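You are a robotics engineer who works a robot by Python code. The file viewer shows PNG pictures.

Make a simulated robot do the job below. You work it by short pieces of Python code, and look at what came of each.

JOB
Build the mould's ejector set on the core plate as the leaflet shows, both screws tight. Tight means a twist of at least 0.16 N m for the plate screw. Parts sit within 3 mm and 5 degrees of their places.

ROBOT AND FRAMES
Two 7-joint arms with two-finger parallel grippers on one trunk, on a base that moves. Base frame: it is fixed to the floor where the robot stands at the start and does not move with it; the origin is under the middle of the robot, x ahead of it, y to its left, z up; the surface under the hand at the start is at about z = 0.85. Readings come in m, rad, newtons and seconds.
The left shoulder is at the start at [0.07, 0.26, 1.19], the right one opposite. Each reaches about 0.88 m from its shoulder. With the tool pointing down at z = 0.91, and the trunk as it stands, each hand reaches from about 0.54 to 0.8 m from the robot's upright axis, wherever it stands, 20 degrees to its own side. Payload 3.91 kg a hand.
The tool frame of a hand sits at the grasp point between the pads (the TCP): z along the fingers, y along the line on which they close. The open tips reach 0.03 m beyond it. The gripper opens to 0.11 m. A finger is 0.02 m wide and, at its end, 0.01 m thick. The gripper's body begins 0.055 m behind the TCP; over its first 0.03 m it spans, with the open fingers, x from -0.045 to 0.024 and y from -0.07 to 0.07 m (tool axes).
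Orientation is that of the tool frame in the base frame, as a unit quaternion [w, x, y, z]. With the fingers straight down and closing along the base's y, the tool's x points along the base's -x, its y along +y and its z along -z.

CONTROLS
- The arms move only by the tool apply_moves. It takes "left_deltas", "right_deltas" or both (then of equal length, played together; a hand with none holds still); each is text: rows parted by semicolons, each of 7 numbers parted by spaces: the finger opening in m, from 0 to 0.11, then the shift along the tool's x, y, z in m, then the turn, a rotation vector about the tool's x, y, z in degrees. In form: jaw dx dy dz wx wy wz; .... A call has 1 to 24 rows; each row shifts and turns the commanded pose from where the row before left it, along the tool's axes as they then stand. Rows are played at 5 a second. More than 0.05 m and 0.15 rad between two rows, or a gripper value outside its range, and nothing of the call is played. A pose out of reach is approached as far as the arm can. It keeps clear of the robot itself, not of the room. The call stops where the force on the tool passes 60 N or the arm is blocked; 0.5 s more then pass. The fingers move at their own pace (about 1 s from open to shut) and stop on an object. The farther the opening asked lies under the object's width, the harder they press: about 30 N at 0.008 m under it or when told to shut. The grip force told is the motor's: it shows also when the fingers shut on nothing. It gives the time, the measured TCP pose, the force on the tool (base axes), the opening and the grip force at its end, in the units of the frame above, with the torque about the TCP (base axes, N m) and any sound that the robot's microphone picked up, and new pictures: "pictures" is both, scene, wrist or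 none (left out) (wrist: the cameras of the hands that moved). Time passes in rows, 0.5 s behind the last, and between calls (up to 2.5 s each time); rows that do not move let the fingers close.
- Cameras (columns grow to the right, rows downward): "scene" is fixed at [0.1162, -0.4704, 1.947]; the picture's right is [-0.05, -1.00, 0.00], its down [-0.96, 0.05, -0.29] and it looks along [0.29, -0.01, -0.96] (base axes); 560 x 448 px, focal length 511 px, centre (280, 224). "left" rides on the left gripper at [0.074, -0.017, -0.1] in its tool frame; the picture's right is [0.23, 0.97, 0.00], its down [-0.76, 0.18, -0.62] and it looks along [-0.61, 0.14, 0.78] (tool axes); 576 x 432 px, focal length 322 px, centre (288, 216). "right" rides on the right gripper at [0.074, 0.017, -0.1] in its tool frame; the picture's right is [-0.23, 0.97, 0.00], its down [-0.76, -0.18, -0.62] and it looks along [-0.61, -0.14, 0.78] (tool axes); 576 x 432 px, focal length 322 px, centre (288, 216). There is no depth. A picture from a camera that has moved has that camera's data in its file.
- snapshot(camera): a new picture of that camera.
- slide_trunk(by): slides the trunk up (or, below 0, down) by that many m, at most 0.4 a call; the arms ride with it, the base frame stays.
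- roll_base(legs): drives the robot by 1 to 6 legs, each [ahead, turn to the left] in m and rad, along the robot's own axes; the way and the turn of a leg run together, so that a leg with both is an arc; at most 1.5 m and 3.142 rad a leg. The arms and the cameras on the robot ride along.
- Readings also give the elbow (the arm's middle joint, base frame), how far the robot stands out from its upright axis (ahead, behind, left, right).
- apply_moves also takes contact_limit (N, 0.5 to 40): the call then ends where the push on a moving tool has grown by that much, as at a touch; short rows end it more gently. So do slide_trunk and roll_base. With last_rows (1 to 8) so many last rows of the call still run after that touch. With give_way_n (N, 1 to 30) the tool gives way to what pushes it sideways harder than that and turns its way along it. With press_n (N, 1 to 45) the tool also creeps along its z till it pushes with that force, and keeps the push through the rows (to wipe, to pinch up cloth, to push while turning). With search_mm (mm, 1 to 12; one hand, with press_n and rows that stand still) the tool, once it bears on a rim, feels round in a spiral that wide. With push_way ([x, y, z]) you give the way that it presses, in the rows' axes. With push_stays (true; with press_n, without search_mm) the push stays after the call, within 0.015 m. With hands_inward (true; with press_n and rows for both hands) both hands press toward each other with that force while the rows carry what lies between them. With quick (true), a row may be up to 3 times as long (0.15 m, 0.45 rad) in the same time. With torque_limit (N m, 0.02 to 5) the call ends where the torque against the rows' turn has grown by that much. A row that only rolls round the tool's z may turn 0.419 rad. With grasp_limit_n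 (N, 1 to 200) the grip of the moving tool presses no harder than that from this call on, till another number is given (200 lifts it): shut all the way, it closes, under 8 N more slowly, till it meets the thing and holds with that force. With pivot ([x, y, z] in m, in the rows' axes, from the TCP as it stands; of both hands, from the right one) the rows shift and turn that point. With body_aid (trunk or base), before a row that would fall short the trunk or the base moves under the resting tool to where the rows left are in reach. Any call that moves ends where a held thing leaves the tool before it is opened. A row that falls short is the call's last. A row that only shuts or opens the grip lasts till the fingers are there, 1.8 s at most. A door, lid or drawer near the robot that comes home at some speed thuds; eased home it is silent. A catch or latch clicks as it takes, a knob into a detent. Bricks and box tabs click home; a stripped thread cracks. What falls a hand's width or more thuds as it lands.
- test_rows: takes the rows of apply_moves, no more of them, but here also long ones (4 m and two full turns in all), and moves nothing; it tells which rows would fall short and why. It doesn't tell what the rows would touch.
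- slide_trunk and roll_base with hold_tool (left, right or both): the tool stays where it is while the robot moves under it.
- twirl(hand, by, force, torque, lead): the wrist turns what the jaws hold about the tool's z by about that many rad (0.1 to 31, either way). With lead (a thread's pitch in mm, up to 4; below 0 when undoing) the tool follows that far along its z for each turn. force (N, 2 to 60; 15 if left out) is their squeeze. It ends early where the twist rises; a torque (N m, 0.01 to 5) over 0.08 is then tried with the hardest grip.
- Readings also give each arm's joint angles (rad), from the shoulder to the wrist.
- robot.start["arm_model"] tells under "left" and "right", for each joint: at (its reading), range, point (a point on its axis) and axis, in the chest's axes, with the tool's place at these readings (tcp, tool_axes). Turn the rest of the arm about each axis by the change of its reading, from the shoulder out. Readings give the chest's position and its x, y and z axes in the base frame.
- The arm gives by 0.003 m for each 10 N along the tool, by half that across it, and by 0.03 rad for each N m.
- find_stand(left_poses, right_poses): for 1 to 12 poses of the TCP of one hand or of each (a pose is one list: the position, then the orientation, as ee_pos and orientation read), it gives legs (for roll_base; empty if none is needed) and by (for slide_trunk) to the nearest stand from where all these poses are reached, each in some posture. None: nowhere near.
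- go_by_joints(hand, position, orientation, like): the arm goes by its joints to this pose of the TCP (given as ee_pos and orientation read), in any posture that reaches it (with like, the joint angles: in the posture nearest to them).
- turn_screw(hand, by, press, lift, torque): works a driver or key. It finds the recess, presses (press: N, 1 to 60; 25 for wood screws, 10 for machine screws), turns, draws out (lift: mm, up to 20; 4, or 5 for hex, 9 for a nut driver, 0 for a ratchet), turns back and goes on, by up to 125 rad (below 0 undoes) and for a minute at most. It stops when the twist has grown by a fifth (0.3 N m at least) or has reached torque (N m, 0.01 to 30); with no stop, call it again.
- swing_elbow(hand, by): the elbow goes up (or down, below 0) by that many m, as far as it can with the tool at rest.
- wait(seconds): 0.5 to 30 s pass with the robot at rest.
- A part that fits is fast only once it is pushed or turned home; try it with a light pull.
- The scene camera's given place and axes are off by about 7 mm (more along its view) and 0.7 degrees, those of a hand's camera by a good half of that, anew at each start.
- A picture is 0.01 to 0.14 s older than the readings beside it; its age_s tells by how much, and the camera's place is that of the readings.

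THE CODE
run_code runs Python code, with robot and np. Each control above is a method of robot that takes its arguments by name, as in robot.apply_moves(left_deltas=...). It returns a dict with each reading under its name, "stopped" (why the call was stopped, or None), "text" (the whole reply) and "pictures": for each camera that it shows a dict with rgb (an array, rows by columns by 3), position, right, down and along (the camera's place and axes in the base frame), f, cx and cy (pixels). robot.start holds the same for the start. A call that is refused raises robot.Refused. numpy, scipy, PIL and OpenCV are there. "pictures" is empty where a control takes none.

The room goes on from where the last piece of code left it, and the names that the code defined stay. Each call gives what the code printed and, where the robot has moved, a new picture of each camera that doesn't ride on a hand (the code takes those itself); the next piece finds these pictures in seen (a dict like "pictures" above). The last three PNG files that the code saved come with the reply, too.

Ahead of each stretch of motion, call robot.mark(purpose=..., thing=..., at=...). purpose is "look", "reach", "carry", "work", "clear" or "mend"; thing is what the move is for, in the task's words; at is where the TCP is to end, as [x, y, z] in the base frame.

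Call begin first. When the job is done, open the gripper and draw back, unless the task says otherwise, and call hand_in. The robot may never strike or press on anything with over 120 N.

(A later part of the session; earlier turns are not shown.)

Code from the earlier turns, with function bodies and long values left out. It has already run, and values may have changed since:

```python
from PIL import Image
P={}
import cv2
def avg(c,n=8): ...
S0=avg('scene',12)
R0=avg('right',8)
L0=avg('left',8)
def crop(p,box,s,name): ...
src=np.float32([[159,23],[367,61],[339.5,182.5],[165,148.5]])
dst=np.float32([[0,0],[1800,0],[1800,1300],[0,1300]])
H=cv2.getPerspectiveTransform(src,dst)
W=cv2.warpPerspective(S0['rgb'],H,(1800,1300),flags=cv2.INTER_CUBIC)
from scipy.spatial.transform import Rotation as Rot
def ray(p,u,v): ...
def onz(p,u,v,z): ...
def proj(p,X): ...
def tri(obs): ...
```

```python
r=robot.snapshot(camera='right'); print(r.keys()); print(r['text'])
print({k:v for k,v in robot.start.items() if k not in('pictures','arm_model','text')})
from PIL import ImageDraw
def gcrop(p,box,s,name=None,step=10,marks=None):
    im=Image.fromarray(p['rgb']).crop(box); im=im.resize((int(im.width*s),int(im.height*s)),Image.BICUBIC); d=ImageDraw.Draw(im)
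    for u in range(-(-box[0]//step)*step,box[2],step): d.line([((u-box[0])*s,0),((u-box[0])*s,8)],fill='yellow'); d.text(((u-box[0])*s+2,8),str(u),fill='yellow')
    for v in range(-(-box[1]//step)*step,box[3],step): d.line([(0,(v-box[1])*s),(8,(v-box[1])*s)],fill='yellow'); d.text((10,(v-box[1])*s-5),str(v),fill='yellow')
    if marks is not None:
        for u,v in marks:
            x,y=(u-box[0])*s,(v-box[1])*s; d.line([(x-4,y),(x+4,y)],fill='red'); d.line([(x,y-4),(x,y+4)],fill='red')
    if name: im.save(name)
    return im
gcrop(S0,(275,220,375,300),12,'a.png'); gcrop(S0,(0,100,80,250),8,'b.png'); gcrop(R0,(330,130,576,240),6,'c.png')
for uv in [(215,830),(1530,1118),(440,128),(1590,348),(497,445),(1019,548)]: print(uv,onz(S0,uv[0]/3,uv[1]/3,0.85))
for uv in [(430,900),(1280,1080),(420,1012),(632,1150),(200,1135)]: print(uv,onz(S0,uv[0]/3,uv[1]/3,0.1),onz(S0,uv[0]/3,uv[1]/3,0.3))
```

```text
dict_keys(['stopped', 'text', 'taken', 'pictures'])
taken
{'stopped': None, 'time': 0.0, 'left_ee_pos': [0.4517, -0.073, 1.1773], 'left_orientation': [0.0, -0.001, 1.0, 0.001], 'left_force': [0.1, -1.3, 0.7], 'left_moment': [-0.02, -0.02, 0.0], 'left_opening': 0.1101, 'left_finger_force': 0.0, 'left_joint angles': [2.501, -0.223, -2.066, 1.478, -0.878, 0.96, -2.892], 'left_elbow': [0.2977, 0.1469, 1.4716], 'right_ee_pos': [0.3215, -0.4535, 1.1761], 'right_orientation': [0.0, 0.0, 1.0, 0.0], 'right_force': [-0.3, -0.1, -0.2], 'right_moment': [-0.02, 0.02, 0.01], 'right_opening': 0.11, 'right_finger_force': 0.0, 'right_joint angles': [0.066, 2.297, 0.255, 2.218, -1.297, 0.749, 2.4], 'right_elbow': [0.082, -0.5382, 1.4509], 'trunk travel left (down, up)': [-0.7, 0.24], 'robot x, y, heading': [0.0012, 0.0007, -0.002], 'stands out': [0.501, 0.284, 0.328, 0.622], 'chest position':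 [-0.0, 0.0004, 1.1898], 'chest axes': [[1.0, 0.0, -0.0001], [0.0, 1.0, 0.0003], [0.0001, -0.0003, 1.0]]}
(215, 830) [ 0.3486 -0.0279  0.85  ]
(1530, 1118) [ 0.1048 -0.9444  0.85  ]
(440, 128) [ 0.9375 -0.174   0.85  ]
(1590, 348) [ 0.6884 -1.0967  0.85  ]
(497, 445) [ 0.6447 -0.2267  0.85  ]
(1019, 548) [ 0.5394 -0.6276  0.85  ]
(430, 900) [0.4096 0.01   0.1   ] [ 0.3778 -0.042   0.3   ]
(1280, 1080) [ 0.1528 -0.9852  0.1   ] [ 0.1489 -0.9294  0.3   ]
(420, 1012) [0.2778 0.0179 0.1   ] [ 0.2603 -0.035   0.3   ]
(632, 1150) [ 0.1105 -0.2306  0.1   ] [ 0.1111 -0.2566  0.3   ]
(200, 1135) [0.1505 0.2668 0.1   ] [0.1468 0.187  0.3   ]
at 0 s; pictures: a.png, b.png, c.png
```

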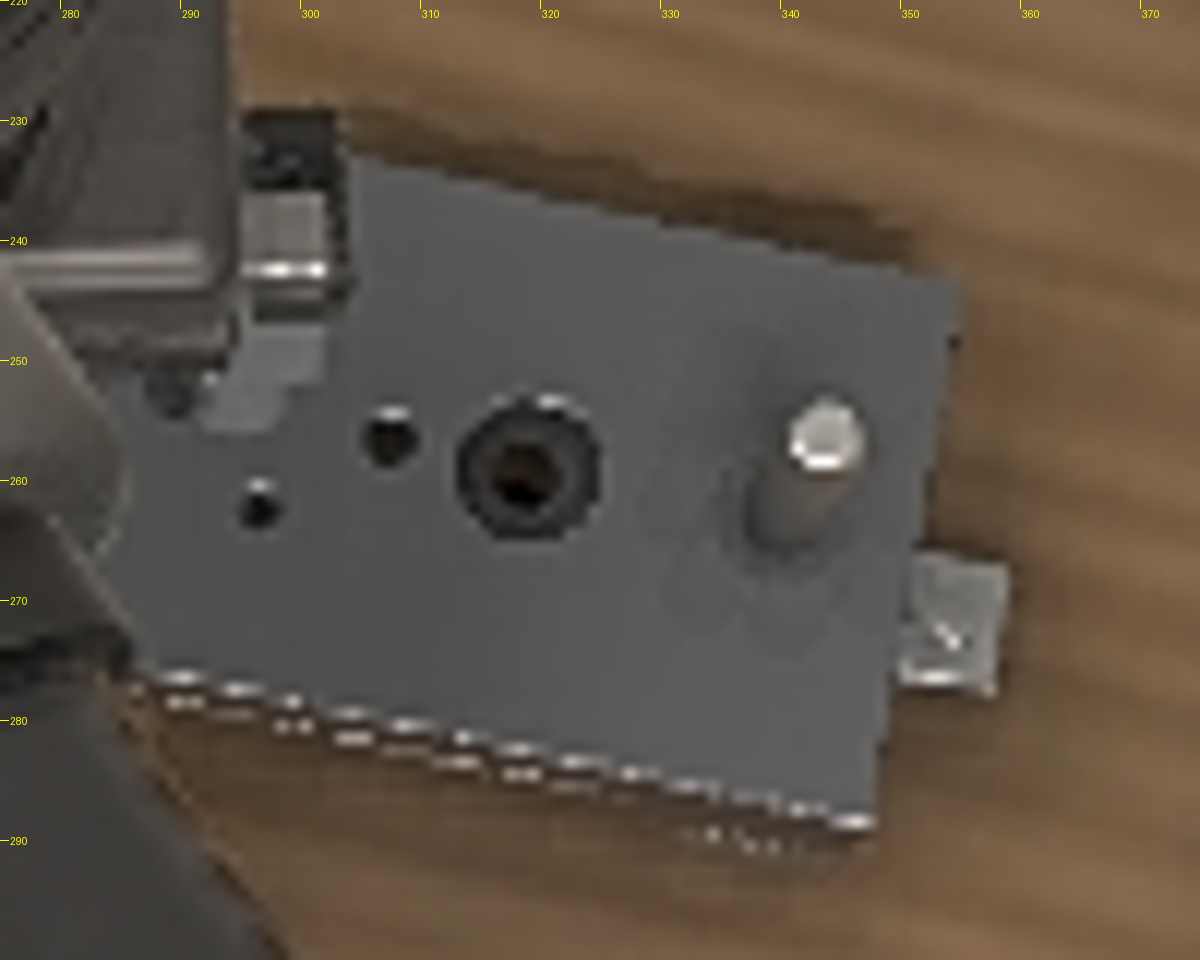

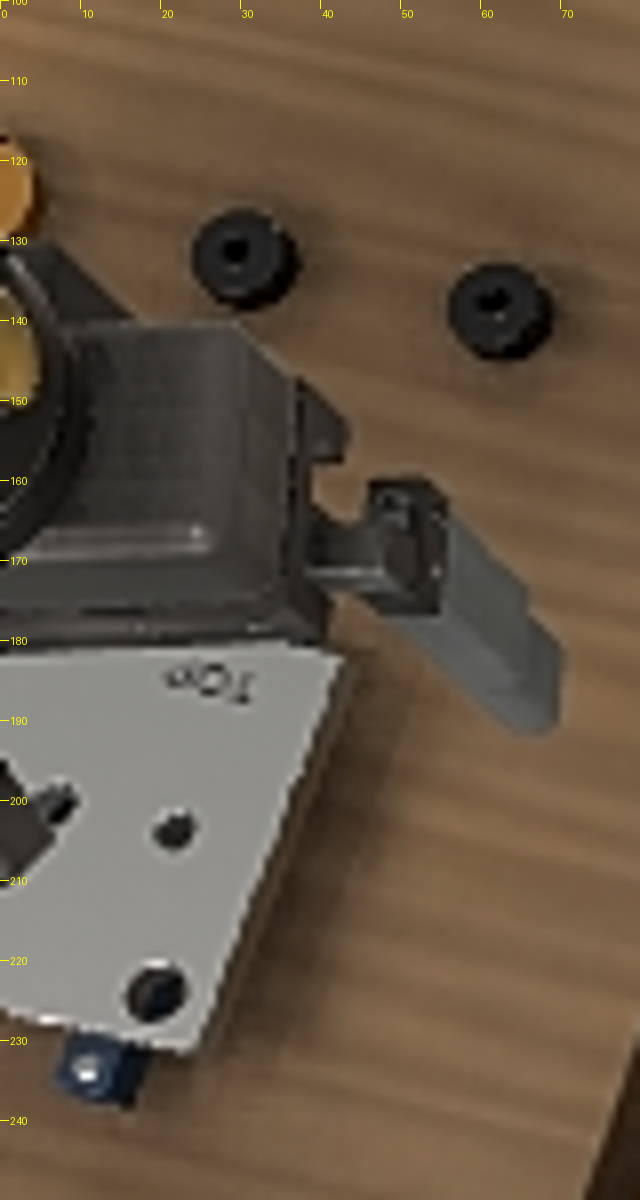

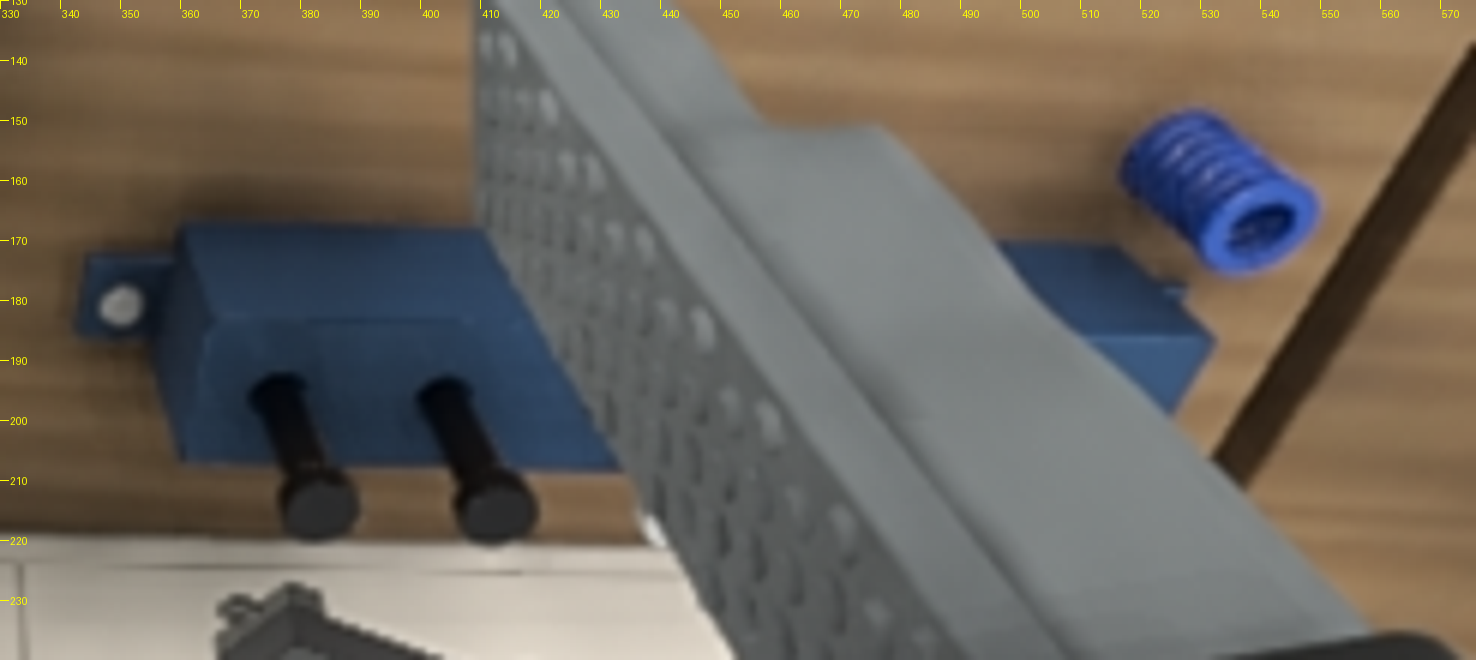

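```python
from scipy.optimize import least_squares
import pickle
IM={'S0':dict(S0,cam='scene'),'R0':dict(R0,cam='right'),'L0':dict(L0,cam='left')}
OB={'S0':dict(c_retR=(319.0,258.9),c_silR=(307.4,256.1),c_goldN=(296.5,262.1),pilR=(343.8,256.3),c_NR=(347.9,288.6),c_FR=(355.6,243.6),
 g_guiL=(396.0,290.1),g_scrL=(406.3,292.1),b_guiL=(403.4,241.4),b_scrL=(413.6,243.3),railFL=(420.6,224.1),scr1=(439.6,181.7),scr2=(460.1,185.6),rackboltL=(419.6,187.1),
 gold1=(129.5,160.2),sil1=(165.1,167.5),sil2=(183.1,171),blk1=(201.1,174.7),sprL=(120.7,187.4),nutA=(29.6,131.3),nutB=(61.6,137.8),nh1=(21.8,203.9),nh2=(19.5,223.9),gold2=(147.3,163.9),
 g_guiR=(480,308),b_guiR=(485.3,258.7),sprR=(372.4,168.7)),
'R0':dict(c_retR=(191.2,111.8),c_retL=(268.3,114.3),c_silR=(212.7,113.2),c_silL=(246.8,114),c_goldN=(228.5,99.2),c_goldF=(230.8,127.7),pilR=(131.5,135),pilL=(309,139.8),c_NR=(118.8,65.2),c_NL=(331.8,71.3),c_FR=(141.3,149.2),c_FL=(323,154.3),
 g_guiL=(43.6,78.4),g_scrL=(24.6,77.8),b_guiL=(78.2,161.6),b_scrL=(62,161.2),railFL=(72.4,187.2),scr1=(68.6,249.4),scr2=(39.6,249),rackboltL=(102.4,227.6),blk2=(383.2,215.5),blk1=(412.8,215.8),sprL=(539.8,167.7),sprR=(169.3,245.6)),
'L0':dict(blk1=(22.8,97),sil2=(63.5,115.3),sil1=(102.8,132),gold1=(174.5,161.7),sprL=(213.5,118.2),nutB=(301.5,213.5),nutA=(341.5,230),nh1=(385.5,133.5),nh2=(401.5,98))}
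LEV=[['c_retR','c_retL','c_silR','c_silL','c_goldN','c_goldF','c_NR','c_NL','c_FR','c_FL'],['pilR','pilL'],['g_guiL','g_scrL','g_guiR'],['b_guiL','b_scrL','b_guiR'],['scr1','scr2'],['gold1','gold2'],['sil1','sil2'],['blk1','blk2'],['sprL','sprR'],['nutA','nutB'],['nh1','nh2']]
def corr(p,c):
    R=np.stack([p['right'],p['down'],p['along']],1); U,_,Vt=np.linalg.svd(R); R=U@Vt
    R2=R@Rot.from_rotvec(c[3:6]).as_matrix()
    q=dict(p); q['position']=p['position']+R@c[:3]; q['right'],q['down'],q['along']=R2.T; return q
def ba0():
    names=sorted({n for o in OB.values() for n in o}); cams=['scene','right','left']
    X0=[]
    for n in names:
        i=[i for i in OB if n in OB[i]][0]; X0.append(onz(IM[i],*OB[i][n],0.92))
    x0=np.r_[np.zeros(18),np.ravel(X0)]
    sg={'scene':np.r_[.004,.004,.008,[np.radians(.45)]*3],'right':np.r_[.0025,.0025,.004,[np.radians(.27)]*3]}; sg['left']=sg['right']
    def f(x):
        C={c:x[6*k:6*k+6] for k,c in enumerate(cams)}; X=dict(zip(names,x[18:].reshape(-1,3))); r=[C[c]/sg[c] for c in cams]
        for i,o in OB.items():
            q=corr(IM[i],C[IM[i]['cam']]); r.append(((proj(q,np.array([X[n] for n in o]))-np.array(list(o.values())))/0.35).ravel())
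        for g in LEV:
            z=np.array([X[n][2] for n in g]); r.append((z-z.mean())/0.0003)
        return np.concatenate(r)
    s=least_squares(f,x0,x_scale=0.001); x=s.x; cov=np.linalg.inv(s.jac.T@s.jac); sd=np.sqrt(np.diag(cov))
    print('chi2',2*s.cost,len(s.fun)-len(x))
    for k,c in enumerate(cams): print(c,x[6*k:6*k+3]*1e3,np.degrees(x[6*k+3:6*k+6]))
    for k,n in enumerate(names): print(n,x[18+3*k:21+3*k],np.round(sd[18+3*k:21+3*k]*1e3,1))
    return {c:x[6*k:6*k+6] for k,c in enumerate(cams)},dict(zip(names,x[18:].reshape(-1,3)))
CC,PT=ba0()
```

```text
chi2 26.037188771213792 50
scene [ 1.6732 -5.0821 -6.2298] [ 0.2031  0.5512 -0.0295]
right [ 1.8101 -0.8867  0.6305] [-0.0957  0.0349  0.1002]
left [-0.7648 -1.6594 -2.0484] [-0.0371 -0.0432 -0.0237]
b_guiL [ 0.3938 -0.7645  0.8834] [3.2 4.8 4.9]
b_guiR [ 0.3469 -0.9365  0.8834] [3.5 6.3 4.9]
b_scrL [ 0.3883 -0.7859  0.8834] [3.2 5.  4.9]
blk1 [ 0.5455 -0.3341  0.9403] [3.4 2.2 4.4]
blk2 [ 0.5364 -0.3724  0.9403] [3.5 2.3 4.4]
c_FL [ 0.4465 -0.4358  0.9075] [3.3 2.4 5. ]
c_FR [ 0.3875 -0.6562  0.9075] [3.1 3.9 5. ]
c_NL [ 0.3507 -0.4105  0.9075] [2.7 2.3 5. ]
c_NR [ 0.2929 -0.6303  0.9074] [2.7 3.7 5. ]
c_goldF [ 0.3863 -0.5376  0.9075] [3.  2.9 5. ]
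c_goldN [ 0.3535 -0.5286  0.9075] [2.8 2.9 5. ]
c_retL [ 0.3807 -0.4895  0.9075] [2.9 2.6 5. ]
c_retR [ 0.3575 -0.5759  0.9075] [2.8 3.2 5. ]
c_silL [ 0.3746 -0.5138  0.9075] [2.9 2.8 5. ]
c_silR [ 0.3647 -0.5521  0.9075] [2.9 3.  5. ]
g_guiL [ 0.2888 -0.7363  0.8824] [2.9 4.5 5. ]
g_guiR [ 0.2425 -0.9081  0.8824] [3.3 6.1 5. ]
g_scrL [ 0.2833 -0.7575  0.8824] [3.  4.7 5. ]
gold1 [ 0.5868 -0.1807  0.9404] [3.7 2.4 4.5]
gold2 [ 0.5761 -0.2191  0.9404] [3.7 2.4 4.5]
nh1 [0.5235 0.0755 0.8706] [ 4.9  5.7 11.1]
nh2 [0.4755 0.0758 0.8706] [ 4.1  5.7 11.1]
nutA [0.7068 0.078  0.862 ] [5.4 4.3 6.2]
nutB [0.6871 0.0023 0.862 ] [5.1 3.6 6.2]
pilL [ 0.3918 -0.4467  0.9728] [2.9 2.3 4.6]
pilR [ 0.3461 -0.6186  0.9728] [2.8 3.5 4.6]
rackboltL [ 0.5252 -0.8245  0.8587] [4.  5.5 5.3]
railFL [ 0.4349 -0.8109  0.8706] [3.5 5.3 5.2]
scr1 [ 0.5172 -0.8524  0.9122] [3.8 5.5 4.7]
scr2 [ 0.506  -0.8962  0.9122] [3.9 5.9 4.7]
sil1 [ 0.566  -0.2576  0.9418] [3.5 2.2 4.4]
sil2 [ 0.5557 -0.296   0.9418] [3.5 2.2 4.4]
sprL [ 0.5468 -0.148   0.8865] [3.4 2.5 4.7]
sprR [ 0.5663 -0.7131  0.8865] [4.  4.5 4.7]
at 0 s; pictures: none, as the robot has not moved
```

```python
TH=np.radians(-14.9); e1=np.array([np.cos(TH),np.sin(TH),0]); e2=np.array([-np.sin(TH),np.cos(TH),0]); ez=np.array([0,0,1.])
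def T2W(a,b,z): return a*e1+b*e2+z*ez
def W2T(X): X=np.asarray(X); return np.array([X@e1,X@e2,X[2]])
Sc=corr(S0,CC['scene']); Rc=corr(R0,CC['right']); Lc=corr(L0,CC['left'])
for n in ['pilL','pilR','g_guiL','g_guiR','b_guiL','b_guiR','scr1','scr2','sprL','sprR','gold1','gold2','sil1','sil2','blk1','blk2']: print(n,W2T(PT[n]))
print('leaf bottom',W2T(onz(Sc,165,148.5,.85)),W2T(onz(Sc,339.5,182.5,.85)))
for z in (1.0,1.05,1.1,1.15): print(z,W2T(onz(Sc,159,23,z)),W2T(onz(Sc,367,61,z)))
print('key hole',[W2T(onz(Sc,490.9,195.3,z)) for z in (.88,.89,.9)])
for z in (.94,.96,.98,1.0): print(z,W2T(onz(Sc,483.5,178.5,z)),W2T(onz(Sc,528.5,186.5,z)))
print('edge',W2T(onz(Sc,215/3,830/3,.85)),W2T(onz(Sc,510,1118/3,.85)))
print('pinrack', [W2T(onz(Rc,u,v,.89)) for u,v in [(365.5,183),(360.5,207),(532.5,186.5),(376,195.5),(404,196)]])
AM=robot.start['arm_model']['right']; q0=np.array(AM['at']); QR=np.array(AM['range']); AP=np.array(AM['point']); AA=np.array(AM['axis']); AA/=np.linalg.norm(AA,axis=1)[:,None]
def rod(a,t):
    K=np.array([[0,-a[2],a[1]],[a[2],0,-a[0]],[-a[1],a[0],0]]); return np.eye(3)+np.sin(t)*K+(1-np.cos(t))*K@K
def fk(q):
    R=np.eye(3);t=np.zeros(3);ax=[];pt=[]
    for i in range(7):
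        ax.append(R@AA[i]);pt.append(R@AP[i]+t)
        Ri=rod(AA[i],q[i]-q0[i]); t=t+R@(AP[i]-Ri@AP[i]); R=R@Ri
    p=R@np.array(AM['tcp'])+t; ax=np.array(ax);pt=np.array(pt)
    return p,R@np.array(AM['tool_axes']).T,np.vstack([np.cross(ax,p-pt).T,ax.T]),pt
def Rdown(yaw):  # yaw about world z from the default (tool x = -base x)
    return rod(ez,yaw)@np.diag([-1.,1,-1])
def ik(p,R,q,n=60):
    q=q.copy(); mid=QR.mean(1); hr=(QR[:,1]-QR[:,0])/2
    for k in range(n):
        pp,RR,J,_=fk(q); e=np.r_[p-pp,0.3*Rot.from_matrix(R@RR.T).as_rotvec()]; J=J*np.r_[1,1,1,.3,.3,.3][:,None]
        Ji=J.T@np.linalg.inv(J@J.T+1e-4*np.eye(6)); u=(q-mid)/hr
        dq=Ji@e+(np.eye(7)-Ji@J)@(-0.3*u**5*(k<n-8)); dq*=min(1,0.3/np.abs(dq).max()); q=np.clip(q+dq,QR[:,0],QR[:,1])
    return q,np.linalg.norm(e),np.min(np.minimum(q-QR[:,0],QR[:,1]-q)),np.linalg.svd(J)[1][-1]
YW=TH+np.pi/2
KP={'sprL':(T2W(.566,0,.89),YW-np.radians(60)),'gold1':(T2W(.613,-.024,.965),YW),'gold1up':(T2W(.613,-.024,1.07),YW),'core':(T2W(.494,-.42,.95),YW),'coreup':(T2W(.494,-.42,1.08),YW),'sprR':(T2W(.731,-.544,.89),YW),'grey':(T2W(.468,-.726,.895),YW),'scr2':(T2W(.719,-.736,.93),YW),'key':(T2W(.719,-.81,.98),YW),'keyup':(T2W(.719,-.81,1.06),YW)}
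def evalstand(a,b,h,dz,verbose=False):
    B=T2W(a,b,1.19+dz); Rb=rod(ez,h); worst=9; out=[]
    for n,(p,y) in KP.items():
        q,e,m,s=ik(Rb.T@(p-B),Rb.T@Rdown(y),q0,40); sc=min(m,s*5) if e<2e-3 else -e; worst=min(worst,sc); out.append((n,round(sc,2)))
        if verbose: print(n,q,round(e,4),round(m,2),round(s,3),fk(q)[3][3]+[0,0,1.19+dz])
        elif worst<0: break
    return worst,out
import time; t=time.time(); res=[]
for h in (-15,0,15,30,45,60):
  for a in (0,-.06):
    for b in (-.15,-.25,-.35,-.45):
      for dz in (0,.1):
        w,o=evalstand(a,b,np.radians(h),dz); res.append((round(w,3),h,a,b,dz,min(o,key=lambda x:x[1])))
res.sort(reverse=True); print(*res[:25],sep='\n'); print(time.time()-t)
```

```text
pilL [ 0.4935 -0.331   0.9728]
pilR [ 0.4936 -0.5088  0.9728]
g_guiL [ 0.4685 -0.6373  0.8824]
g_guiR [ 0.4678 -0.8152  0.8824]
b_guiL [ 0.5772 -0.6375  0.8834]
b_guiR [ 0.576  -0.8158  0.8834]
scr1 [ 0.7189 -0.6908  0.9122]
scr2 [ 0.7194 -0.7359  0.9122]
sprL [ 0.5665 -0.0024  0.8865]
sprR [ 0.7306 -0.5435  0.8865]
gold1 [ 0.6135 -0.0237  0.9404]
gold2 [ 0.6131 -0.0636  0.9404]
sil1 [ 0.6132 -0.1034  0.9418]
sil2 [ 0.6131 -0.1432  0.9418]
blk1 [ 0.6131 -0.1826  0.9403]
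blk2 [ 0.6141 -0.222   0.9403]
leaf bottom [ 0.6935 -0.0609  0.85  ] [ 0.6965 -0.4791  0.85  ]
1.0 [ 0.9219 -0.0144  1.    ] [ 0.9249 -0.4805  1.    ]
1.05 [ 0.886  -0.0359  1.05  ] [ 0.8888 -0.4776  1.05  ]
1.1 [ 0.8501 -0.0575  1.1   ] [ 0.8528 -0.4748  1.1   ]
1.15 [ 0.8142 -0.079   1.15  ] [ 0.8167 -0.4719  1.15  ]
key hole [array([ 0.726 , -0.8157,  0.88  ]), array([ 0.7215, -0.8121,  0.89  ]), array([ 0.7169, -0.8084,  0.9   ])]
0.94 [ 0.7337 -0.7749  0.94  ] [ 0.7358 -0.8708  0.94  ]
0.96 [ 0.7239 -0.768   0.96  ] [ 0.726 -0.862  0.96 ]
0.98 [ 0.7141 -0.7611  0.98  ] [ 0.7162 -0.8533  0.98  ]
1.0 [ 0.7043 -0.7542  1.    ] [ 0.7063 -0.8445  1.    ]
edge [0.3549 0.054  0.85  ] [ 0.3536 -0.9013  0.85  ]
pinrack [array([ 0.5959, -0.2394,  0.89  ]), array([ 0.6385, -0.2392,  0.89  ]), array([ 0.5947, -0.0002,  0.89  ]), array([ 0.6169, -0.2202,  0.89  ]), array([ 0.6166, -0.1792,  0.89  ])]
(np.float64(-0.002), 60, 0, -0.15, 0.1, ('coreup', np.float64(-0.0)))
(np.float64(-0.003), 60, -0.06, -0.35, 0, ('coreup', np.float64(0.0)))
(np.float64(-0.003), 45, -0.06, -0.25, 0, ('sprL', np.float64(-0.0)))
(np.float64(-0.009), 60, -0.06, -0.25, 0.1, ('sprL', np.float64(-0.01)))
(np.float64(-0.01), 60, -0.06, -0.15, 0.1, ('coreup', np.float64(-0.01)))
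(np.float64(-0.011), 45, -0.06, -0.15, 0, ('coreup', np.float64(-0.01)))
(np.float64(-0.017), 60, 0, -0.15, 0, ('sprL', np.float64(-0.02)))
(np.float64(-0.023), 30, -0.06, -0.15, 0, ('sprL', np.float64(-0.02)))
(np.float64(-0.027), 30, 0, -0.15, 0, ('sprL', np.float64(-0.03)))
(np.float64(-0.032), 45, 0, -0.15, 0, ('sprL', np.float64(-0.03)))
(np.float64(-0.036), 60, 0, -0.35, 0, ('sprL', np.float64(-0.04)))
(np.float64(-0.042), 45, 0, -0.25, 0, ('sprL', np.float64(-0.04)))
(np.float64(-0.043), 60, 0, -0.25, 0, ('sprL', np.float64(-0.04)))
(np.float64(-0.044), 60, 0, -0.25, 0.1, ('sprL', np.float64(-0.04)))
(np.float64(-0.044), 45, -0.06, -0.15, 0.1, ('sprL', np.float64(-0.04)))
(np.float64(-0.057), 45, 0, -0.15, 0.1, ('sprL', np.float64(-0.06)))
(np.float64(-0.064), 60, -0.06, -0.45, 0, ('sprL', np.float64(-0.06)))
(np.float64(-0.068), 60, 0, -0.45, 0, ('sprL', np.float64(-0.07)))
(np.float64(-0.069), 60, -0.06, -0.25, 0, ('coreup', np.float64(-0.07)))
(np.float64(-0.082), 45, 0, -0.35, 0, ('sprL', np.float64(-0.08)))
(np.float64(-0.082), 45, -0.06, -0.35, 0, ('sprL', np.float64(-0.08)))
(np.float64(-0.093), 60, -0.06, -0.35, 0.1, ('sprL', np.float64(-0.09)))
(np.float64(-0.106), 45, -0.06, -0.25, 0.1, ('sprL', np.float64(-0.11)))
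(np.float64(-0.114), 60, 0, -0.35, 0.1, ('sprL', np.float64(-0.11)))
(np.float64(-0.123), 45, 0, -0.25, 0.1, ('sprL', np.float64(-0.12)))
1.42848539352417
at 0 s; pictures: none, as the robot has not moved
```

```python
rng=np.random.default_rng(0)
seeds=[q0,np.array([1.2,1.2,0.5,1.2,-0.8,0.5,1.5]),np.array([2.3,0.2,2.0,1.4,-0.9,-0.9,0]),np.array([1.5,1.0,1.5,1.2,-1.0,0,0]),np.array([0.5,1.9,0.3,1.2,-1.0,0.5,0])]
QRs=QR.copy(); QR[6]=[-9,9]
def best(p,R):
    b=(-9,None)
    for s_ in seeds:
        q,e,m,s=ik(p,R,s_,40); sc=min(m,s*5) if e<2e-3 else -e
        if sc>b[0]: b=(sc,q)
    return b
t=time.time()
ys=np.arange(0.3,-0.96,-0.07)
for zr in (-0.30,-0.2,-0.12):
    print('z',zr); print('     ',' '.join('%5.2f'%y for y in ys))
    for x in np.arange(0.73,-0.25,-0.07):
        row=[]
        for y in ys:
            d=np.hypot(x-.07,y+.26)
            if d>0.72 or d<0.15: row.append('     '); continue
            sc,q=best(np.array([x,y,zr]),Rdown(0)); row.append('%5.2f'%sc if sc>-1e-4 else '    .')
        print('%5.2f'%x,' '.join(row))
QR[:]=QRs; print(time.time()-t)
```

```text
z -0.3
       0.30  0.23  0.16  0.09  0.02 -0.05 -0.12 -0.19 -0.26 -0.33 -0.40 -0.47 -0.54 -0.61 -0.68 -0.75 -0.82 -0.89
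 0.73                             .     .  0.12  0.16  0.17  0.16  0.13     .     .                              
 0.66                       .  0.07  0.16  0.20  0.21  0.20  0.18  0.14  0.13  0.19     .                        
 0.59           .     .     .  0.19  0.26  0.27  0.26  0.24     .     .     .     .  0.06  0.15     .            
 0.52     .     .     .     .     .     .     .     .     .  0.00  0.06  0.10  0.10  0.07  0.01  0.15     .      
 0.45     .     .     .     .     .     .     .     .     .  0.07  0.16  0.22  0.26  0.26  0.19  0.05  0.10      
 0.38     .     .     .     .     .     .     .     .     .  0.12  0.24  0.36  0.47  0.50  0.44  0.31  0.20     .
 0.31     .     .     .     .     .     .     .     .     .     .  0.05  0.19  0.35  0.35  0.33  0.28  0.28  0.11
 0.24     .     .     .     .     .     .     .     .     .     .     .  0.03  0.22  0.45  0.47  0.36  0.19  0.19
 0.17     .     .     .     .     .     .     .                       .     .  0.12  0.35  0.58  0.51  0.33  0.28
 0.10     .     .     .     .     .     .                                   .  0.07  0.31  0.56  0.51  0.45  0.15
 0.03     .     .     .     .     .     .                                   .  0.07  0.31  0.58  0.58  0.50  0.31
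-0.04     .     .     .     .     .     .     .                       .     .  0.13  0.37  0.45  0.43  0.46  0.24
-0.11     .     .     .     .     .     .     .     .     .     .     .  0.05  0.21  0.28  0.29  0.23  0.39  0.18
-0.18     .     .     .     .     .     .     .     .     .     .     .     .  0.03  0.05  0.05  0.16  0.27  0.08
z -0.2
       0.30  0.23  0.16  0.09  0.02 -0.05 -0.12 -0.19 -0.26 -0.33 -0.40 -0.47 -0.54 -0.61 -0.68 -0.75 -0.82 -0.89
 0.73                             .  0.00  0.14  0.17  0.18  0.17  0.14  0.00     .                              
 0.66                       .  0.00  0.18  0.21  0.20     .     .     .     .  0.19  0.10                        
 0.59           .     .     .     .     .     .     .     .     .     .  0.03  0.05  0.04  0.16     .            
 0.52     .     .     .     .     .     .     .     .     .  0.03  0.11  0.18  0.21  0.22  0.20  0.17     .      
 0.45     .     .     .     .     .     .     .     .     .  0.11  0.22  0.29  0.34  0.36  0.36  0.28  0.13      
 0.38     .     .     .     .     .     .     .     .  0.02  0.12  0.20  0.33  0.42  0.44  0.45  0.40  0.31     .
 0.31     .     .     .     .     .     .     .     .     .     .     .  0.13  0.31  0.47  0.47  0.41  0.32  0.19
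 0.24     .     .     .     .     .     .     .     .     .     .     .     .  0.16  0.39  0.43  0.46  0.34  0.31
 0.17     .     .     .     .     .     .     .                       .     .  0.05  0.29  0.53  0.42  0.40  0.23
 0.10     .     .     .     .     .     .                                   .     .  0.24  0.52  0.34  0.45  0.26
 0.03     .     .     .     .     .     .                                   .     .  0.25  0.45  0.46  0.41  0.30
-0.04     .     .     .     .     .     .     .                       .     .  0.05  0.31  0.35  0.32  0.35  0.31
-0.11     .     .     .     .     .     .     .     .     .     .     .     .  0.17  0.24  0.22  0.17  0.31  0.26
-0.18     .     .     .     .     .     .     .     .     .     .     .     .     .     .     .  0.09  0.32  0.13
z -0.12
       0.30  0.23  0.16  0.09  0.02 -0.05 -0.12 -0.19 -0.26 -0.33 -0.40 -0.47 -0.54 -0.61 -0.68 -0.75 -0.82 -0.89
 0.73                             .     .  0.12  0.14  0.12  0.15  0.12     .     .                              
 0.66                       .     .     .     .     .     .     .     .     .  0.08  0.05                        
 0.59           .     .     .     .     .     .     .     .     .     .     .     .     .  0.14     .            
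 0.52     .     .     .     .     .     .     .     .     .  0.01  0.08  0.13  0.15  0.15  0.12  0.15     .      
 0.45     .     .     .     .     .     .     .     .  0.00  0.11  0.19  0.23  0.26  0.26  0.30  0.23  0.14      
 0.38     .     .     .     .     .     .     .     .  0.06  0.15  0.23  0.31  0.33  0.32  0.33  0.33  0.31     .
 0.31     .     .     .     .     .     .     .     .     .     .  0.01  0.15  0.33  0.34  0.33  0.37  0.34  0.18
 0.24     .     .     .     .     .     .     .     .     .     .     .     .  0.18  0.29  0.29  0.34  0.37  0.30
 0.17     .     .     .     .     .     .     .                       .     .  0.07  0.32  0.39  0.28  0.39  0.28
 0.10     .     .     .     .     .     .                                   .  0.02  0.27  0.49  0.22  0.34  0.30
 0.03     .     .     .     .     .     .                                   .  0.02  0.28  0.42  0.29  0.29  0.32
-0.04     .     .     .     .     .     .     .                       .     .  0.08  0.33  0.33  0.21  0.26  0.33
-0.11     .     .     .     .     .     .     .     .     .     .     .     .  0.19  0.20  0.15  0.04  0.25  0.28
-0.18     .     .     .     .     .     .     .     .     .     .     .     .     .     .     .  0.04  0.28  0.14
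35.5414137840271
at 0 s; pictures: none, as the robot has not moved
```

```python
QR[:]=np.array(AM['range']); 
sd2=[q0,np.array([0.5,1.9,0.3,1.2,-1.0,0.5,2.0]),np.array([1.2,1.2,0.5,1.2,-0.8,0.5,1.5])]
QR[6]=[-9,9]
from functools import lru_cache
# lookup table of margin
xs=np.arange(-0.36,0.76,0.035); ys=np.arange(-0.96,0.0,0.035); zs=np.array([-0.42,-0.32,-0.22,-0.12])
TB=np.full((len(xs),len(ys),len(zs)),-0.1); t=time.time()
for k,zr in enumerate(zs):
  for i,x in enumerate(xs):
    for j,y in enumerate(ys):
        d=np.hypot(x-.07,y+.26)
        if d>0.69 or d<0.22 or (y>-0.27 and x<0.45): continue
        b=-0.1
        for s_ in sd2[:2]:
            q,e,m,s=ik(np.array([x,y,zr]),Rdown(0),s_,30); b=max(b,min(m,s*5) if e<2e-3 else -min(e*3,.1))
            if b>0.3: break
        TB[i,j,k]=b
QR[:]=np.array(AM['range']); print(time.time()-t)
from scipy.interpolate import RegularGridInterpolator as RGI
TI=RGI((xs,ys,zs),TB,bounds_error=False,fill_value=-0.1)
K={'sprL':(.566,0,.90),'gold1':(.613,-.024,.965),'gold1up':(.613,-.024,1.05),'blk2':(.613,-.222,.965),'coreL':(.494,-.35,.96),'coreR':(.494,-.49,.96),'coreN':(.477,-.42,.98),'coreup':(.477,-.42,1.08),'sprR':(.731,-.544,.90),'grey':(.468,-.726,.895),'blue':(.577,-.726,.895),'scr2':(.719,-.736,.93),'key':(.719,-.81,.98),'keyup':(.719,-.81,1.06),'keyL':(.494,-.35,1.11),'keyR':(.494,-.49,1.11)}
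def search(names,top=6):
    Pw=np.array([T2W(*K[n]) for n in names]); res=[]
    for h in range(10,91,5):
        Rb=rod(ez,np.radians(h))
        for a in np.arange(-.24,.03,.02):
            for b in np.arange(-.7,-.1,.02):
                for dz in (0,.05,.1,.15):
                    v=TI((Pw-T2W(a,b,1.19+dz))@Rb); res.append((v.min(),h,a,b,dz,v))
    res.sort(key=lambda x:-x[0])
    for r in res[:top]: print(np.round(r[:5],3),dict(zip(names,np.round(r[5],2).tolist())))
search(list(K)); print(); search(list(K)[:11]); print(); search(list(K)[4:])
```

```text
35.00697946548462
[-0.005 55.    -0.08  -0.36   0.05 ] {'sprL': 0.02, 'gold1': 0.05, 'gold1up': 0.13, 'blk2': 0.45, 'coreL': 0.14, 'coreR': 0.19, 'coreN': 0.07, 'coreup': 0.04, 'sprR': 0.41, 'grey': 0.02, 'blue': 0.21, 'scr2': 0.17, 'key': -0.01, 'keyup': 0.06, 'keyL': 0.11, 'keyR': 0.03}
[-0.017 65.    -0.08  -0.46   0.05 ] {'sprL': -0.02, 'gold1': 0.02, 'gold1up': 0.13, 'blk2': 0.43, 'coreL': 0.18, 'coreR': 0.15, 'coreN': 0.06, 'coreup': 0.03, 'sprR': 0.48, 'grey': -0.0, 'blue': 0.09, 'scr2': 0.29, 'key': 0.11, 'keyup': 0.2, 'keyL': 0.14, 'keyR': 0.01}
[-0.02 45.   -0.06 -0.3   0.05] {'sprL': -0.02, 'gold1': -0.02, 'gold1up': 0.04, 'blk2': 0.36, 'coreL': 0.1, 'coreR': 0.18, 'coreN': 0.03, 'coreup': -0.01, 'sprR': 0.33, 'grey': 0.12, 'blue': 0.34, 'scr2': 0.26, 'key': 0.02, 'keyup': 0.11, 'keyL': 0.06, 'keyR': 0.09}
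[-0.021 60.    -0.08  -0.42   0.05 ] {'sprL': -0.02, 'gold1': 0.02, 'gold1up': 0.11, 'blk2': 0.46, 'coreL': 0.16, 'coreR': 0.16, 'coreN': 0.06, 'coreup': 0.03, 'sprR': 0.46, 'grey': 0.01, 'blue': 0.15, 'scr2': 0.27, 'key': 0.07, 'keyup': 0.16, 'keyL': 0.13, 'keyR': 0.03}
[-0.022 60.    -0.08  -0.4    0.05 ] {'sprL': 0.02, 'gold1': 0.07, 'gold1up': 0.15, 'blk2': 0.43, 'coreL': 0.15, 'coreR': 0.18, 'coreN': 0.06, 'coreup': 0.03, 'sprR': 0.46, 'grey': -0.0, 'blue': 0.14, 'scr2': 0.2, 'key': -0.02, 'keyup': 0.07, 'keyL': 0.11, 'keyR': 0.0}
[-0.023 65.    -0.08  -0.44   0.05 ] {'sprL': 0.02, 'gold1': 0.08, 'gold1up': 0.18, 'blk2': 0.39, 'coreL': 0.16, 'coreR': 0.16, 'coreN': 0.06, 'coreup': 0.03, 'sprR': 0.46, 'grey': -0.02, 'blue': 0.07, 'scr2': 0.24, 'key': 0.04, 'keyup': 0.14, 'keyL': 0.13, 'keyR': -0.02}

[ 0.128 50.    -0.12  -0.24   0.05 ] {'sprL': 0.13, 'gold1': 0.19, 'gold1up': 0.23, 'blk2': 0.38, 'coreL': 0.31, 'coreR': 0.26, 'coreN': 0.27, 'coreup': 0.13, 'sprR': 0.13, 'grey': 0.13, 'blue': 0.2}
[ 0.127 35.    -0.06  -0.12   0.05 ] {'sprL': 0.14, 'gold1': 0.13, 'gold1up': 0.17, 'blk2': 0.44, 'coreL': 0.23, 'coreR': 0.34, 'coreN': 0.26, 'coreup': 0.16, 'sprR': 0.13, 'grey': 0.3, 'blue': 0.15}
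[ 0.113 45.    -0.06  -0.18   0.1  ] {'sprL': 0.22, 'gold1': 0.16, 'gold1up': 0.26, 'blk2': 0.3, 'coreL': 0.21, 'coreR': 0.27, 'coreN': 0.23, 'coreup': 0.11, 'sprR': 0.25, 'grey': 0.12, 'blue': 0.12}
[ 0.113 35.    -0.04  -0.12   0.05 ] {'sprL': 0.2, 'gold1': 0.15, 'gold1up': 0.18, 'blk2': 0.43, 'coreL': 0.16, 'coreR': 0.3, 'coreN': 0.2, 'coreup': 0.11, 'sprR': 0.15, 'grey': 0.28, 'blue': 0.18}
[ 0.113 45.    -0.08  -0.2    0.1  ] {'sprL': 0.16, 'gold1': 0.11, 'gold1up': 0.22, 'blk2': 0.33, 'coreL': 0.25, 'coreR': 0.33, 'coreN': 0.26, 'coreup': 0.15, 'sprR': 0.22, 'grey': 0.15, 'blue': 0.14}
[ 0.109 45.    -0.1   -0.2    0.05 ] {'sprL': 0.11, 'gold1': 0.17, 'gold1up': 0.21, 'blk2': 0.4, 'coreL': 0.27, 'coreR': 0.28, 'coreN': 0.27, 'coreup': 0.14, 'sprR': 0.11, 'grey': 0.19, 'blue': 0.18}

[ 0.255 70.    -0.1   -0.68   0.1  ] {'coreL': 0.39, 'coreR': 0.36, 'coreN': 0.31, 'coreup': 0.35, 'sprR': 0.28, 'grey': 0.25, 'blue': 0.36, 'scr2': 0.41, 'key': 0.41, 'keyup': 0.36, 'keyL': 0.4, 'keyR': 0.28}
[ 0.254 60.    -0.1   -0.62   0.1  ] {'coreL': 0.26, 'coreR': 0.3, 'coreN': 0.37, 'coreup': 0.31, 'sprR': 0.27, 'grey': 0.33, 'blue': 0.54, 'scr2': 0.43, 'key': 0.44, 'keyup': 0.41, 'keyL': 0.34, 'keyR': 0.25}
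[ 0.254 55.    -0.12  -0.58   0.05 ] {'coreL': 0.28, 'coreR': 0.3, 'coreN': 0.36, 'coreup': 0.33, 'sprR': 0.25, 'grey': 0.34, 'blue': 0.52, 'scr2': 0.29, 'key': 0.32, 'keyup': 0.33, 'keyL': 0.28, 'keyR': 0.31}
[ 0.253 70.    -0.1   -0.7    0.1  ] {'coreL': 0.33, 'coreR': 0.35, 'coreN': 0.38, 'coreup': 0.39, 'sprR': 0.25, 'grey': 0.31, 'blue': 0.42, 'scr2': 0.43, 'key': 0.43, 'keyup': 0.38, 'keyL': 0.38, 'keyR': 0.3}
[ 0.248 55.    -0.12  -0.56   0.05 ] {'coreL': 0.32, 'coreR': 0.3, 'coreN': 0.34, 'coreup': 0.32, 'sprR': 0.25, 'grey': 0.34, 'blue': 0.5, 'scr2': 0.3, 'key': 0.32, 'keyup': 0.32, 'keyL': 0.3, 'keyR': 0.28}
[ 0.248 65.    -0.1   -0.66   0.1  ] {'coreL': 0.29, 'coreR': 0.32, 'coreN': 0.4, 'coreup': 0.35, 'sprR': 0.25, 'grey': 0.32, 'blue': 0.5, 'scr2': 0.45, 'key': 0.44, 'keyup': 0.4, 'keyL': 0.36, 'keyR': 0.27}
at 0 s; pictures: none, as the robot has not moved
```

```python
def quat2R(q): return Rot.from_quat([q[1],q[2],q[3],q[0]]).as_matrix()
def R2quat(R): q=Rot.from_matrix(R).as_quat(); return [q[3],q[0],q[1],q[2]]
def mkrows(p,R,way):
    rows=[]
    for (p2,R2,j) in way:
        d=R.T@(p2-p); w=np.degrees(Rot.from_matrix(R.T@R2).as_rotvec())
        rows.append('%.4f %.6f %.6f %.6f %.4f %.4f %.4f'%(j,*d,*w)); p,R=p2,R2
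    return '; '.join(rows)
CP=np.array([0.321,-0.453,1.177]); CR=Rdown(0)
def teststand(B,h,dz,seq):
    Rb=rod(ez,h); way=[(Rb.T@(T2W(*t)-np.r_[B,dz]),Rb.T@Rdown(y),0.05) for t,y in seq]
    r=robot.test_rows(right_deltas=mkrows(CP,CR,way)); return r['text']
YL=YW-np.radians(60)
seq1=[((.566,0,1.0),YL),((.566,0,.895),YL),((.54,-.03,1.04),YL),((.494,-.375,1.04),YW),((.494,-.375,.94),YW),((.494,-.4,1.04),YW),((.68,-.56,1.02),YW),((.731,-.544,.895),YW),((.70,-.55,1.02),YW),((.494,-.465,1.03),YW),((.494,-.465,.94),YW),((.494,-.465,1.03),YW),((.468,-.726,1.0),YW),((.468,-.726,.895),YW),((.468,-.726,1.02),YW),((.494,-.42,1.02),YW),((.494,-.42,.95),YW),((.494,-.42,1.03),YW),((.613,-.024,1.03),YW),((.613,-.024,.96),YW),((.613,-.024,1.07),YW),((.477,-.42,1.08),YW),((.477,-.42,.97),YW)]
for (a,b,h,dz) in [(-.12,-.24,50,.05),(-.12,-.24,50,0),(-.06,-.12,35,.05),(-.08,-.2,45,.05),(-.1,-.22,48,0)]:
    print(a,b,h,dz,teststand(T2W(a,b,0)[:2],np.radians(h),dz,seq1))
```

```text
Traceback (most recent call last):
  File "code9", line 17, in <module>
    print(a,b,h,dz,teststand(T2W(a,b,0)[:2],np.radians(h),dz,seq1))
                   ~~~~~~~~~^^^^^^^^^^^^^^^^^^^^^^^^^^^^^^^^^^^^^^
  File "code9", line 13, in teststand
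    r=robot.test_rows(right_deltas=mkrows(CP,CR,way)); return r['text']
Refused: row 23 goes too far
at 0 s; pictures: scene
```

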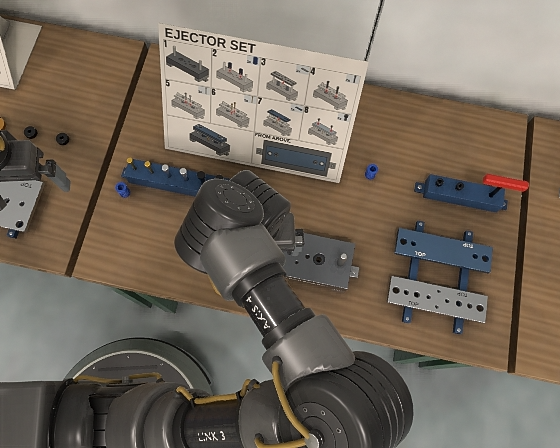

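```python
for (a,b,h,dz) in [(-.12,-.24,50,.05),(-.12,-.24,50,0),(-.06,-.12,35,.05),(-.08,-.2,45,.05),(-.1,-.22,48,0)]:
    for sq in (seq1[:17],seq1[17:]):
        print(a,b,h,dz,teststand(T2W(a,b,0)[:2],np.radians(h),dz,sq))
```

```text
-0.12 -0.24 50 0.05 every row is in reach
-0.12 -0.24 50 0.05 every row is in reach
-0.12 -0.24 50 0 every row is in reach
-0.12 -0.24 50 0 every row is in reach
-0.06 -0.12 35 0.05 every row is in reach
-0.06 -0.12 35 0.05 every row is in reach
-0.08 -0.2 45 0.05 every row is in reach
-0.08 -0.2 45 0.05 every row is in reach
-0.1 -0.22 48 0 right hand would fall short: row 13 (row 13: joint 2, 5 at its end (1 is at the shoulder); short by 0.11 m and 0.0 rad; another posture of the arm reaches the last pose; with body_aid the robot looks for a place from which the rows are in reach)
-0.1 -0.22 48 0 every row is in reach
at 0 s; pictures: scene
```

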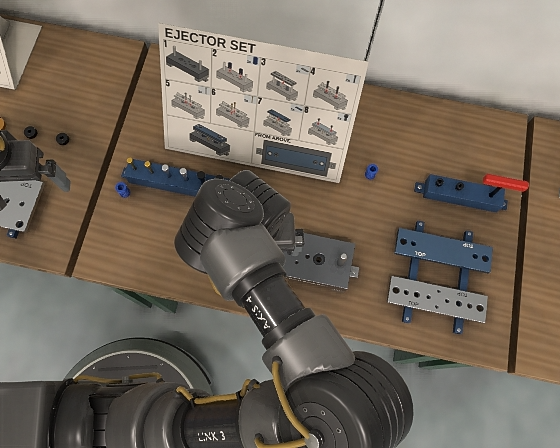

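```python
seq3=[((.494,-.42,1.05),YW),((.577,-.726,1.0),YW),((.577,-.726,.895),YW),((.577,-.726,1.02),YW),((.494,-.42,1.03),YW),((.494,-.42,.96),YW),((.494,-.42,1.03),YW),((.719,-.736,1.02),YW),((.719,-.736,.93),YW),((.719,-.736,1.02),YW),((.719,-.81,1.05),YW),((.719,-.81,.98),YW),((.719,-.81,1.1),YW),((.494,-.487,1.14),YW),((.494,-.487,1.09),YW),((.494,-.353,1.11),YW)]
t=time.time()
for h in (35,45,55):
  for dz in (0,0.05):
    print('h',h,'dz',dz)
    for a in (-.04,-.08,-.12,-.16):
        out=[]
        for b in np.arange(-.10,-.43,-.04):
            s=''
            for sq in (seq1[:17],seq1[17:],seq3):
                s+='+' if 'every row' in teststand(T2W(a,b,0)[:2],np.radians(h),dz,sq) else '.'
            out.append('%.2f:%s'%(b,s))
        print(a,' '.join(out))
    if time.time()-t>200: break
print(time.time()-t)
```

```text
h 35 dz 0
-0.04 -0.10:++. -0.14:++. -0.18:++. -0.22:.+. -0.26:..+ -0.30:..+ -0.34:..+ -0.38:..+ -0.42:..+
-0.08 -0.10:++. -0.14:++. -0.18:++. -0.22:.+. -0.26:... -0.30:..+ -0.34:..+ -0.38:..+ -0.42:..+
-0.12 -0.10:.+. -0.14:.+. -0.18:++. -0.22:... -0.26:... -0.30:... -0.34:... -0.38:..+ -0.42:..+
-0.16 -0.10:.+. -0.14:.+. -0.18:... -0.22:... -0.26:... -0.30:... -0.34:... -0.38:... -0.42:...
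h 35 dz 0.05
-0.04 -0.10:++. -0.14:++. -0.18:.+. -0.22:.+. -0.26:..+ -0.30:..+ -0.34:..+ -0.38:..+ -0.42:..+
-0.08 -0.10:.+. -0.14:++. -0.18:.+. -0.22:... -0.26:... -0.30:..+ -0.34:..+ -0.38:..+ -0.42:..+
-0.12 -0.10:.+. -0.14:.+. -0.18:.+. -0.22:... -0.26:... -0.30:... -0.34:... -0.38:..+ -0.42:..+
-0.16 -0.10:.+. -0.14:.+. -0.18:... -0.22:... -0.26:... -0.30:... -0.34:... -0.38:... -0.42:...
h 45 dz 0
-0.04 -0.10:... -0.14:... -0.18:.+. -0.22:.+. -0.26:... -0.30:... -0.34:... -0.38:... -0.42:..+
-0.08 -0.10:++. -0.14:++. -0.18:++. -0.22:.+. -0.26:.+. -0.30:.+. -0.34:..+ -0.38:..+ -0.42:..+
-0.12 -0.10:.+. -0.14:++. -0.18:++. -0.22:++. -0.26:++. -0.30:.+. -0.34:... -0.38:..+ -0.42:..+
-0.16 -0.10:.+. -0.14:.+. -0.18:.+. -0.22:.+. -0.26:++. -0.30:... -0.34:... -0.38:... -0.42:...
h 45 dz 0.05
-0.04 -0.10:+.. -0.14:.+. -0.18:.+. -0.22:.+. -0.26:... -0.30:... -0.34:... -0.38:... -0.42:...
-0.08 -0.10:.+. -0.14:++. -0.18:++. -0.22:++. -0.26:.+. -0.30:.+. -0.34:..+ -0.38:..+ -0.42:..+
-0.12 -0.10:.+. -0.14:.+. -0.18:++. -0.22:++. -0.26:.+. -0.30:... -0.34:... -0.38:..+ -0.42:..+
-0.16 -0.10:.+. -0.14:.+. -0.18:.+. -0.22:.+. -0.26:.+. -0.30:... -0.34:... -0.38:... -0.42:...
h 55 dz 0
-0.04 -0.10:... -0.14:... -0.18:... -0.22:... -0.26:... -0.30:... -0.34:... -0.38:... -0.42:...
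-0.08 -0.10:... -0.14:... -0.18:... -0.22:... -0.26:.+. -0.30:.+. -0.34:.+. -0.38:.++ -0.42:.++
-0.12 -0.10:... -0.14:... -0.18:... -0.22:.+. -0.26:.+. -0.30:.+. -0.34:.+. -0.38:.+. -0.42:..+
-0.16 -0.10:... -0.14:.+. -0.18:.+. -0.22:.+. -0.26:++. -0.30:++. -0.34:++. -0.38:... -0.42:...
212.54894471168518
at 0 s; pictures: scene
```

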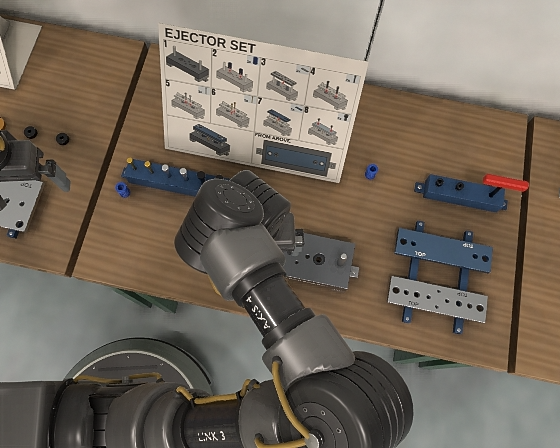

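```python
LOG=[]
def show(r,h='right'):
    LOG.append({k:v for k,v in r.items() if k!='pictures'})
    print('t',r.get('time'),'stopped:',r.get('stopped'))
    R=quat2R(r[h+'_orientation']); 
    print(' T',W2T(r[h+'_ee_pos']),'rot(T)',np.round(np.degrees(W2T(Rot.from_matrix(R@Rdown(YW).T).as_rotvec())),2),'F(T)',np.round(W2T(r[h+'_force']),1),'M(T)',np.round(W2T(r[h+'_moment']),2),'open',r[h+'_opening'],'ff',r[h+'_finger_force'])
    print(' q',r[h+'_joint angles'],'base',r['robot x, y, heading'],'chest',r['chest position'])
    known=('time','left_','right_','trunk travel','robot x','stands out','chest')
    for l in r['text'].split('\n'):
        if not l.startswith(known): print(' |',l)
robot.mark(purpose='reach',thing='spring (stand from which the springs and core plate are in reach)',at=[0.40,-0.245,1.177])
r=robot.roll_base(legs=[[0,float(np.radians(43))],[-0.195,0]]); show(r)
R1=avg('right',6); S1=avg('scene',8)
print(R1['position'],R1['right'],R1['along'])
Image.fromarray(R1['rgb']).resize((1152,864),Image.LANCZOS).save('r.png')
```

```text
t 3.7 stopped: None
 T [ 0.4518 -0.1333  1.1764] rot(T) [ -0.09   0.07 -32.18] F(T) [-0.1 -0.4 -1. ] M(T) [-0.01  0.02 -0.01] open 0.11 ff 0.1
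 q [0.066, 2.297, 0.255, 2.218, -1.295, 0.749, 2.4] base [-0.1424, -0.1339, 0.748] chest [-0.1413, -0.1321, 1.1908]
[ 0.3374 -0.2842  1.2753] [-0.4956  0.8686  0.0003] [ 0.5392  0.308  -0.7838]
at 4 s; pictures: scene, r.png
```

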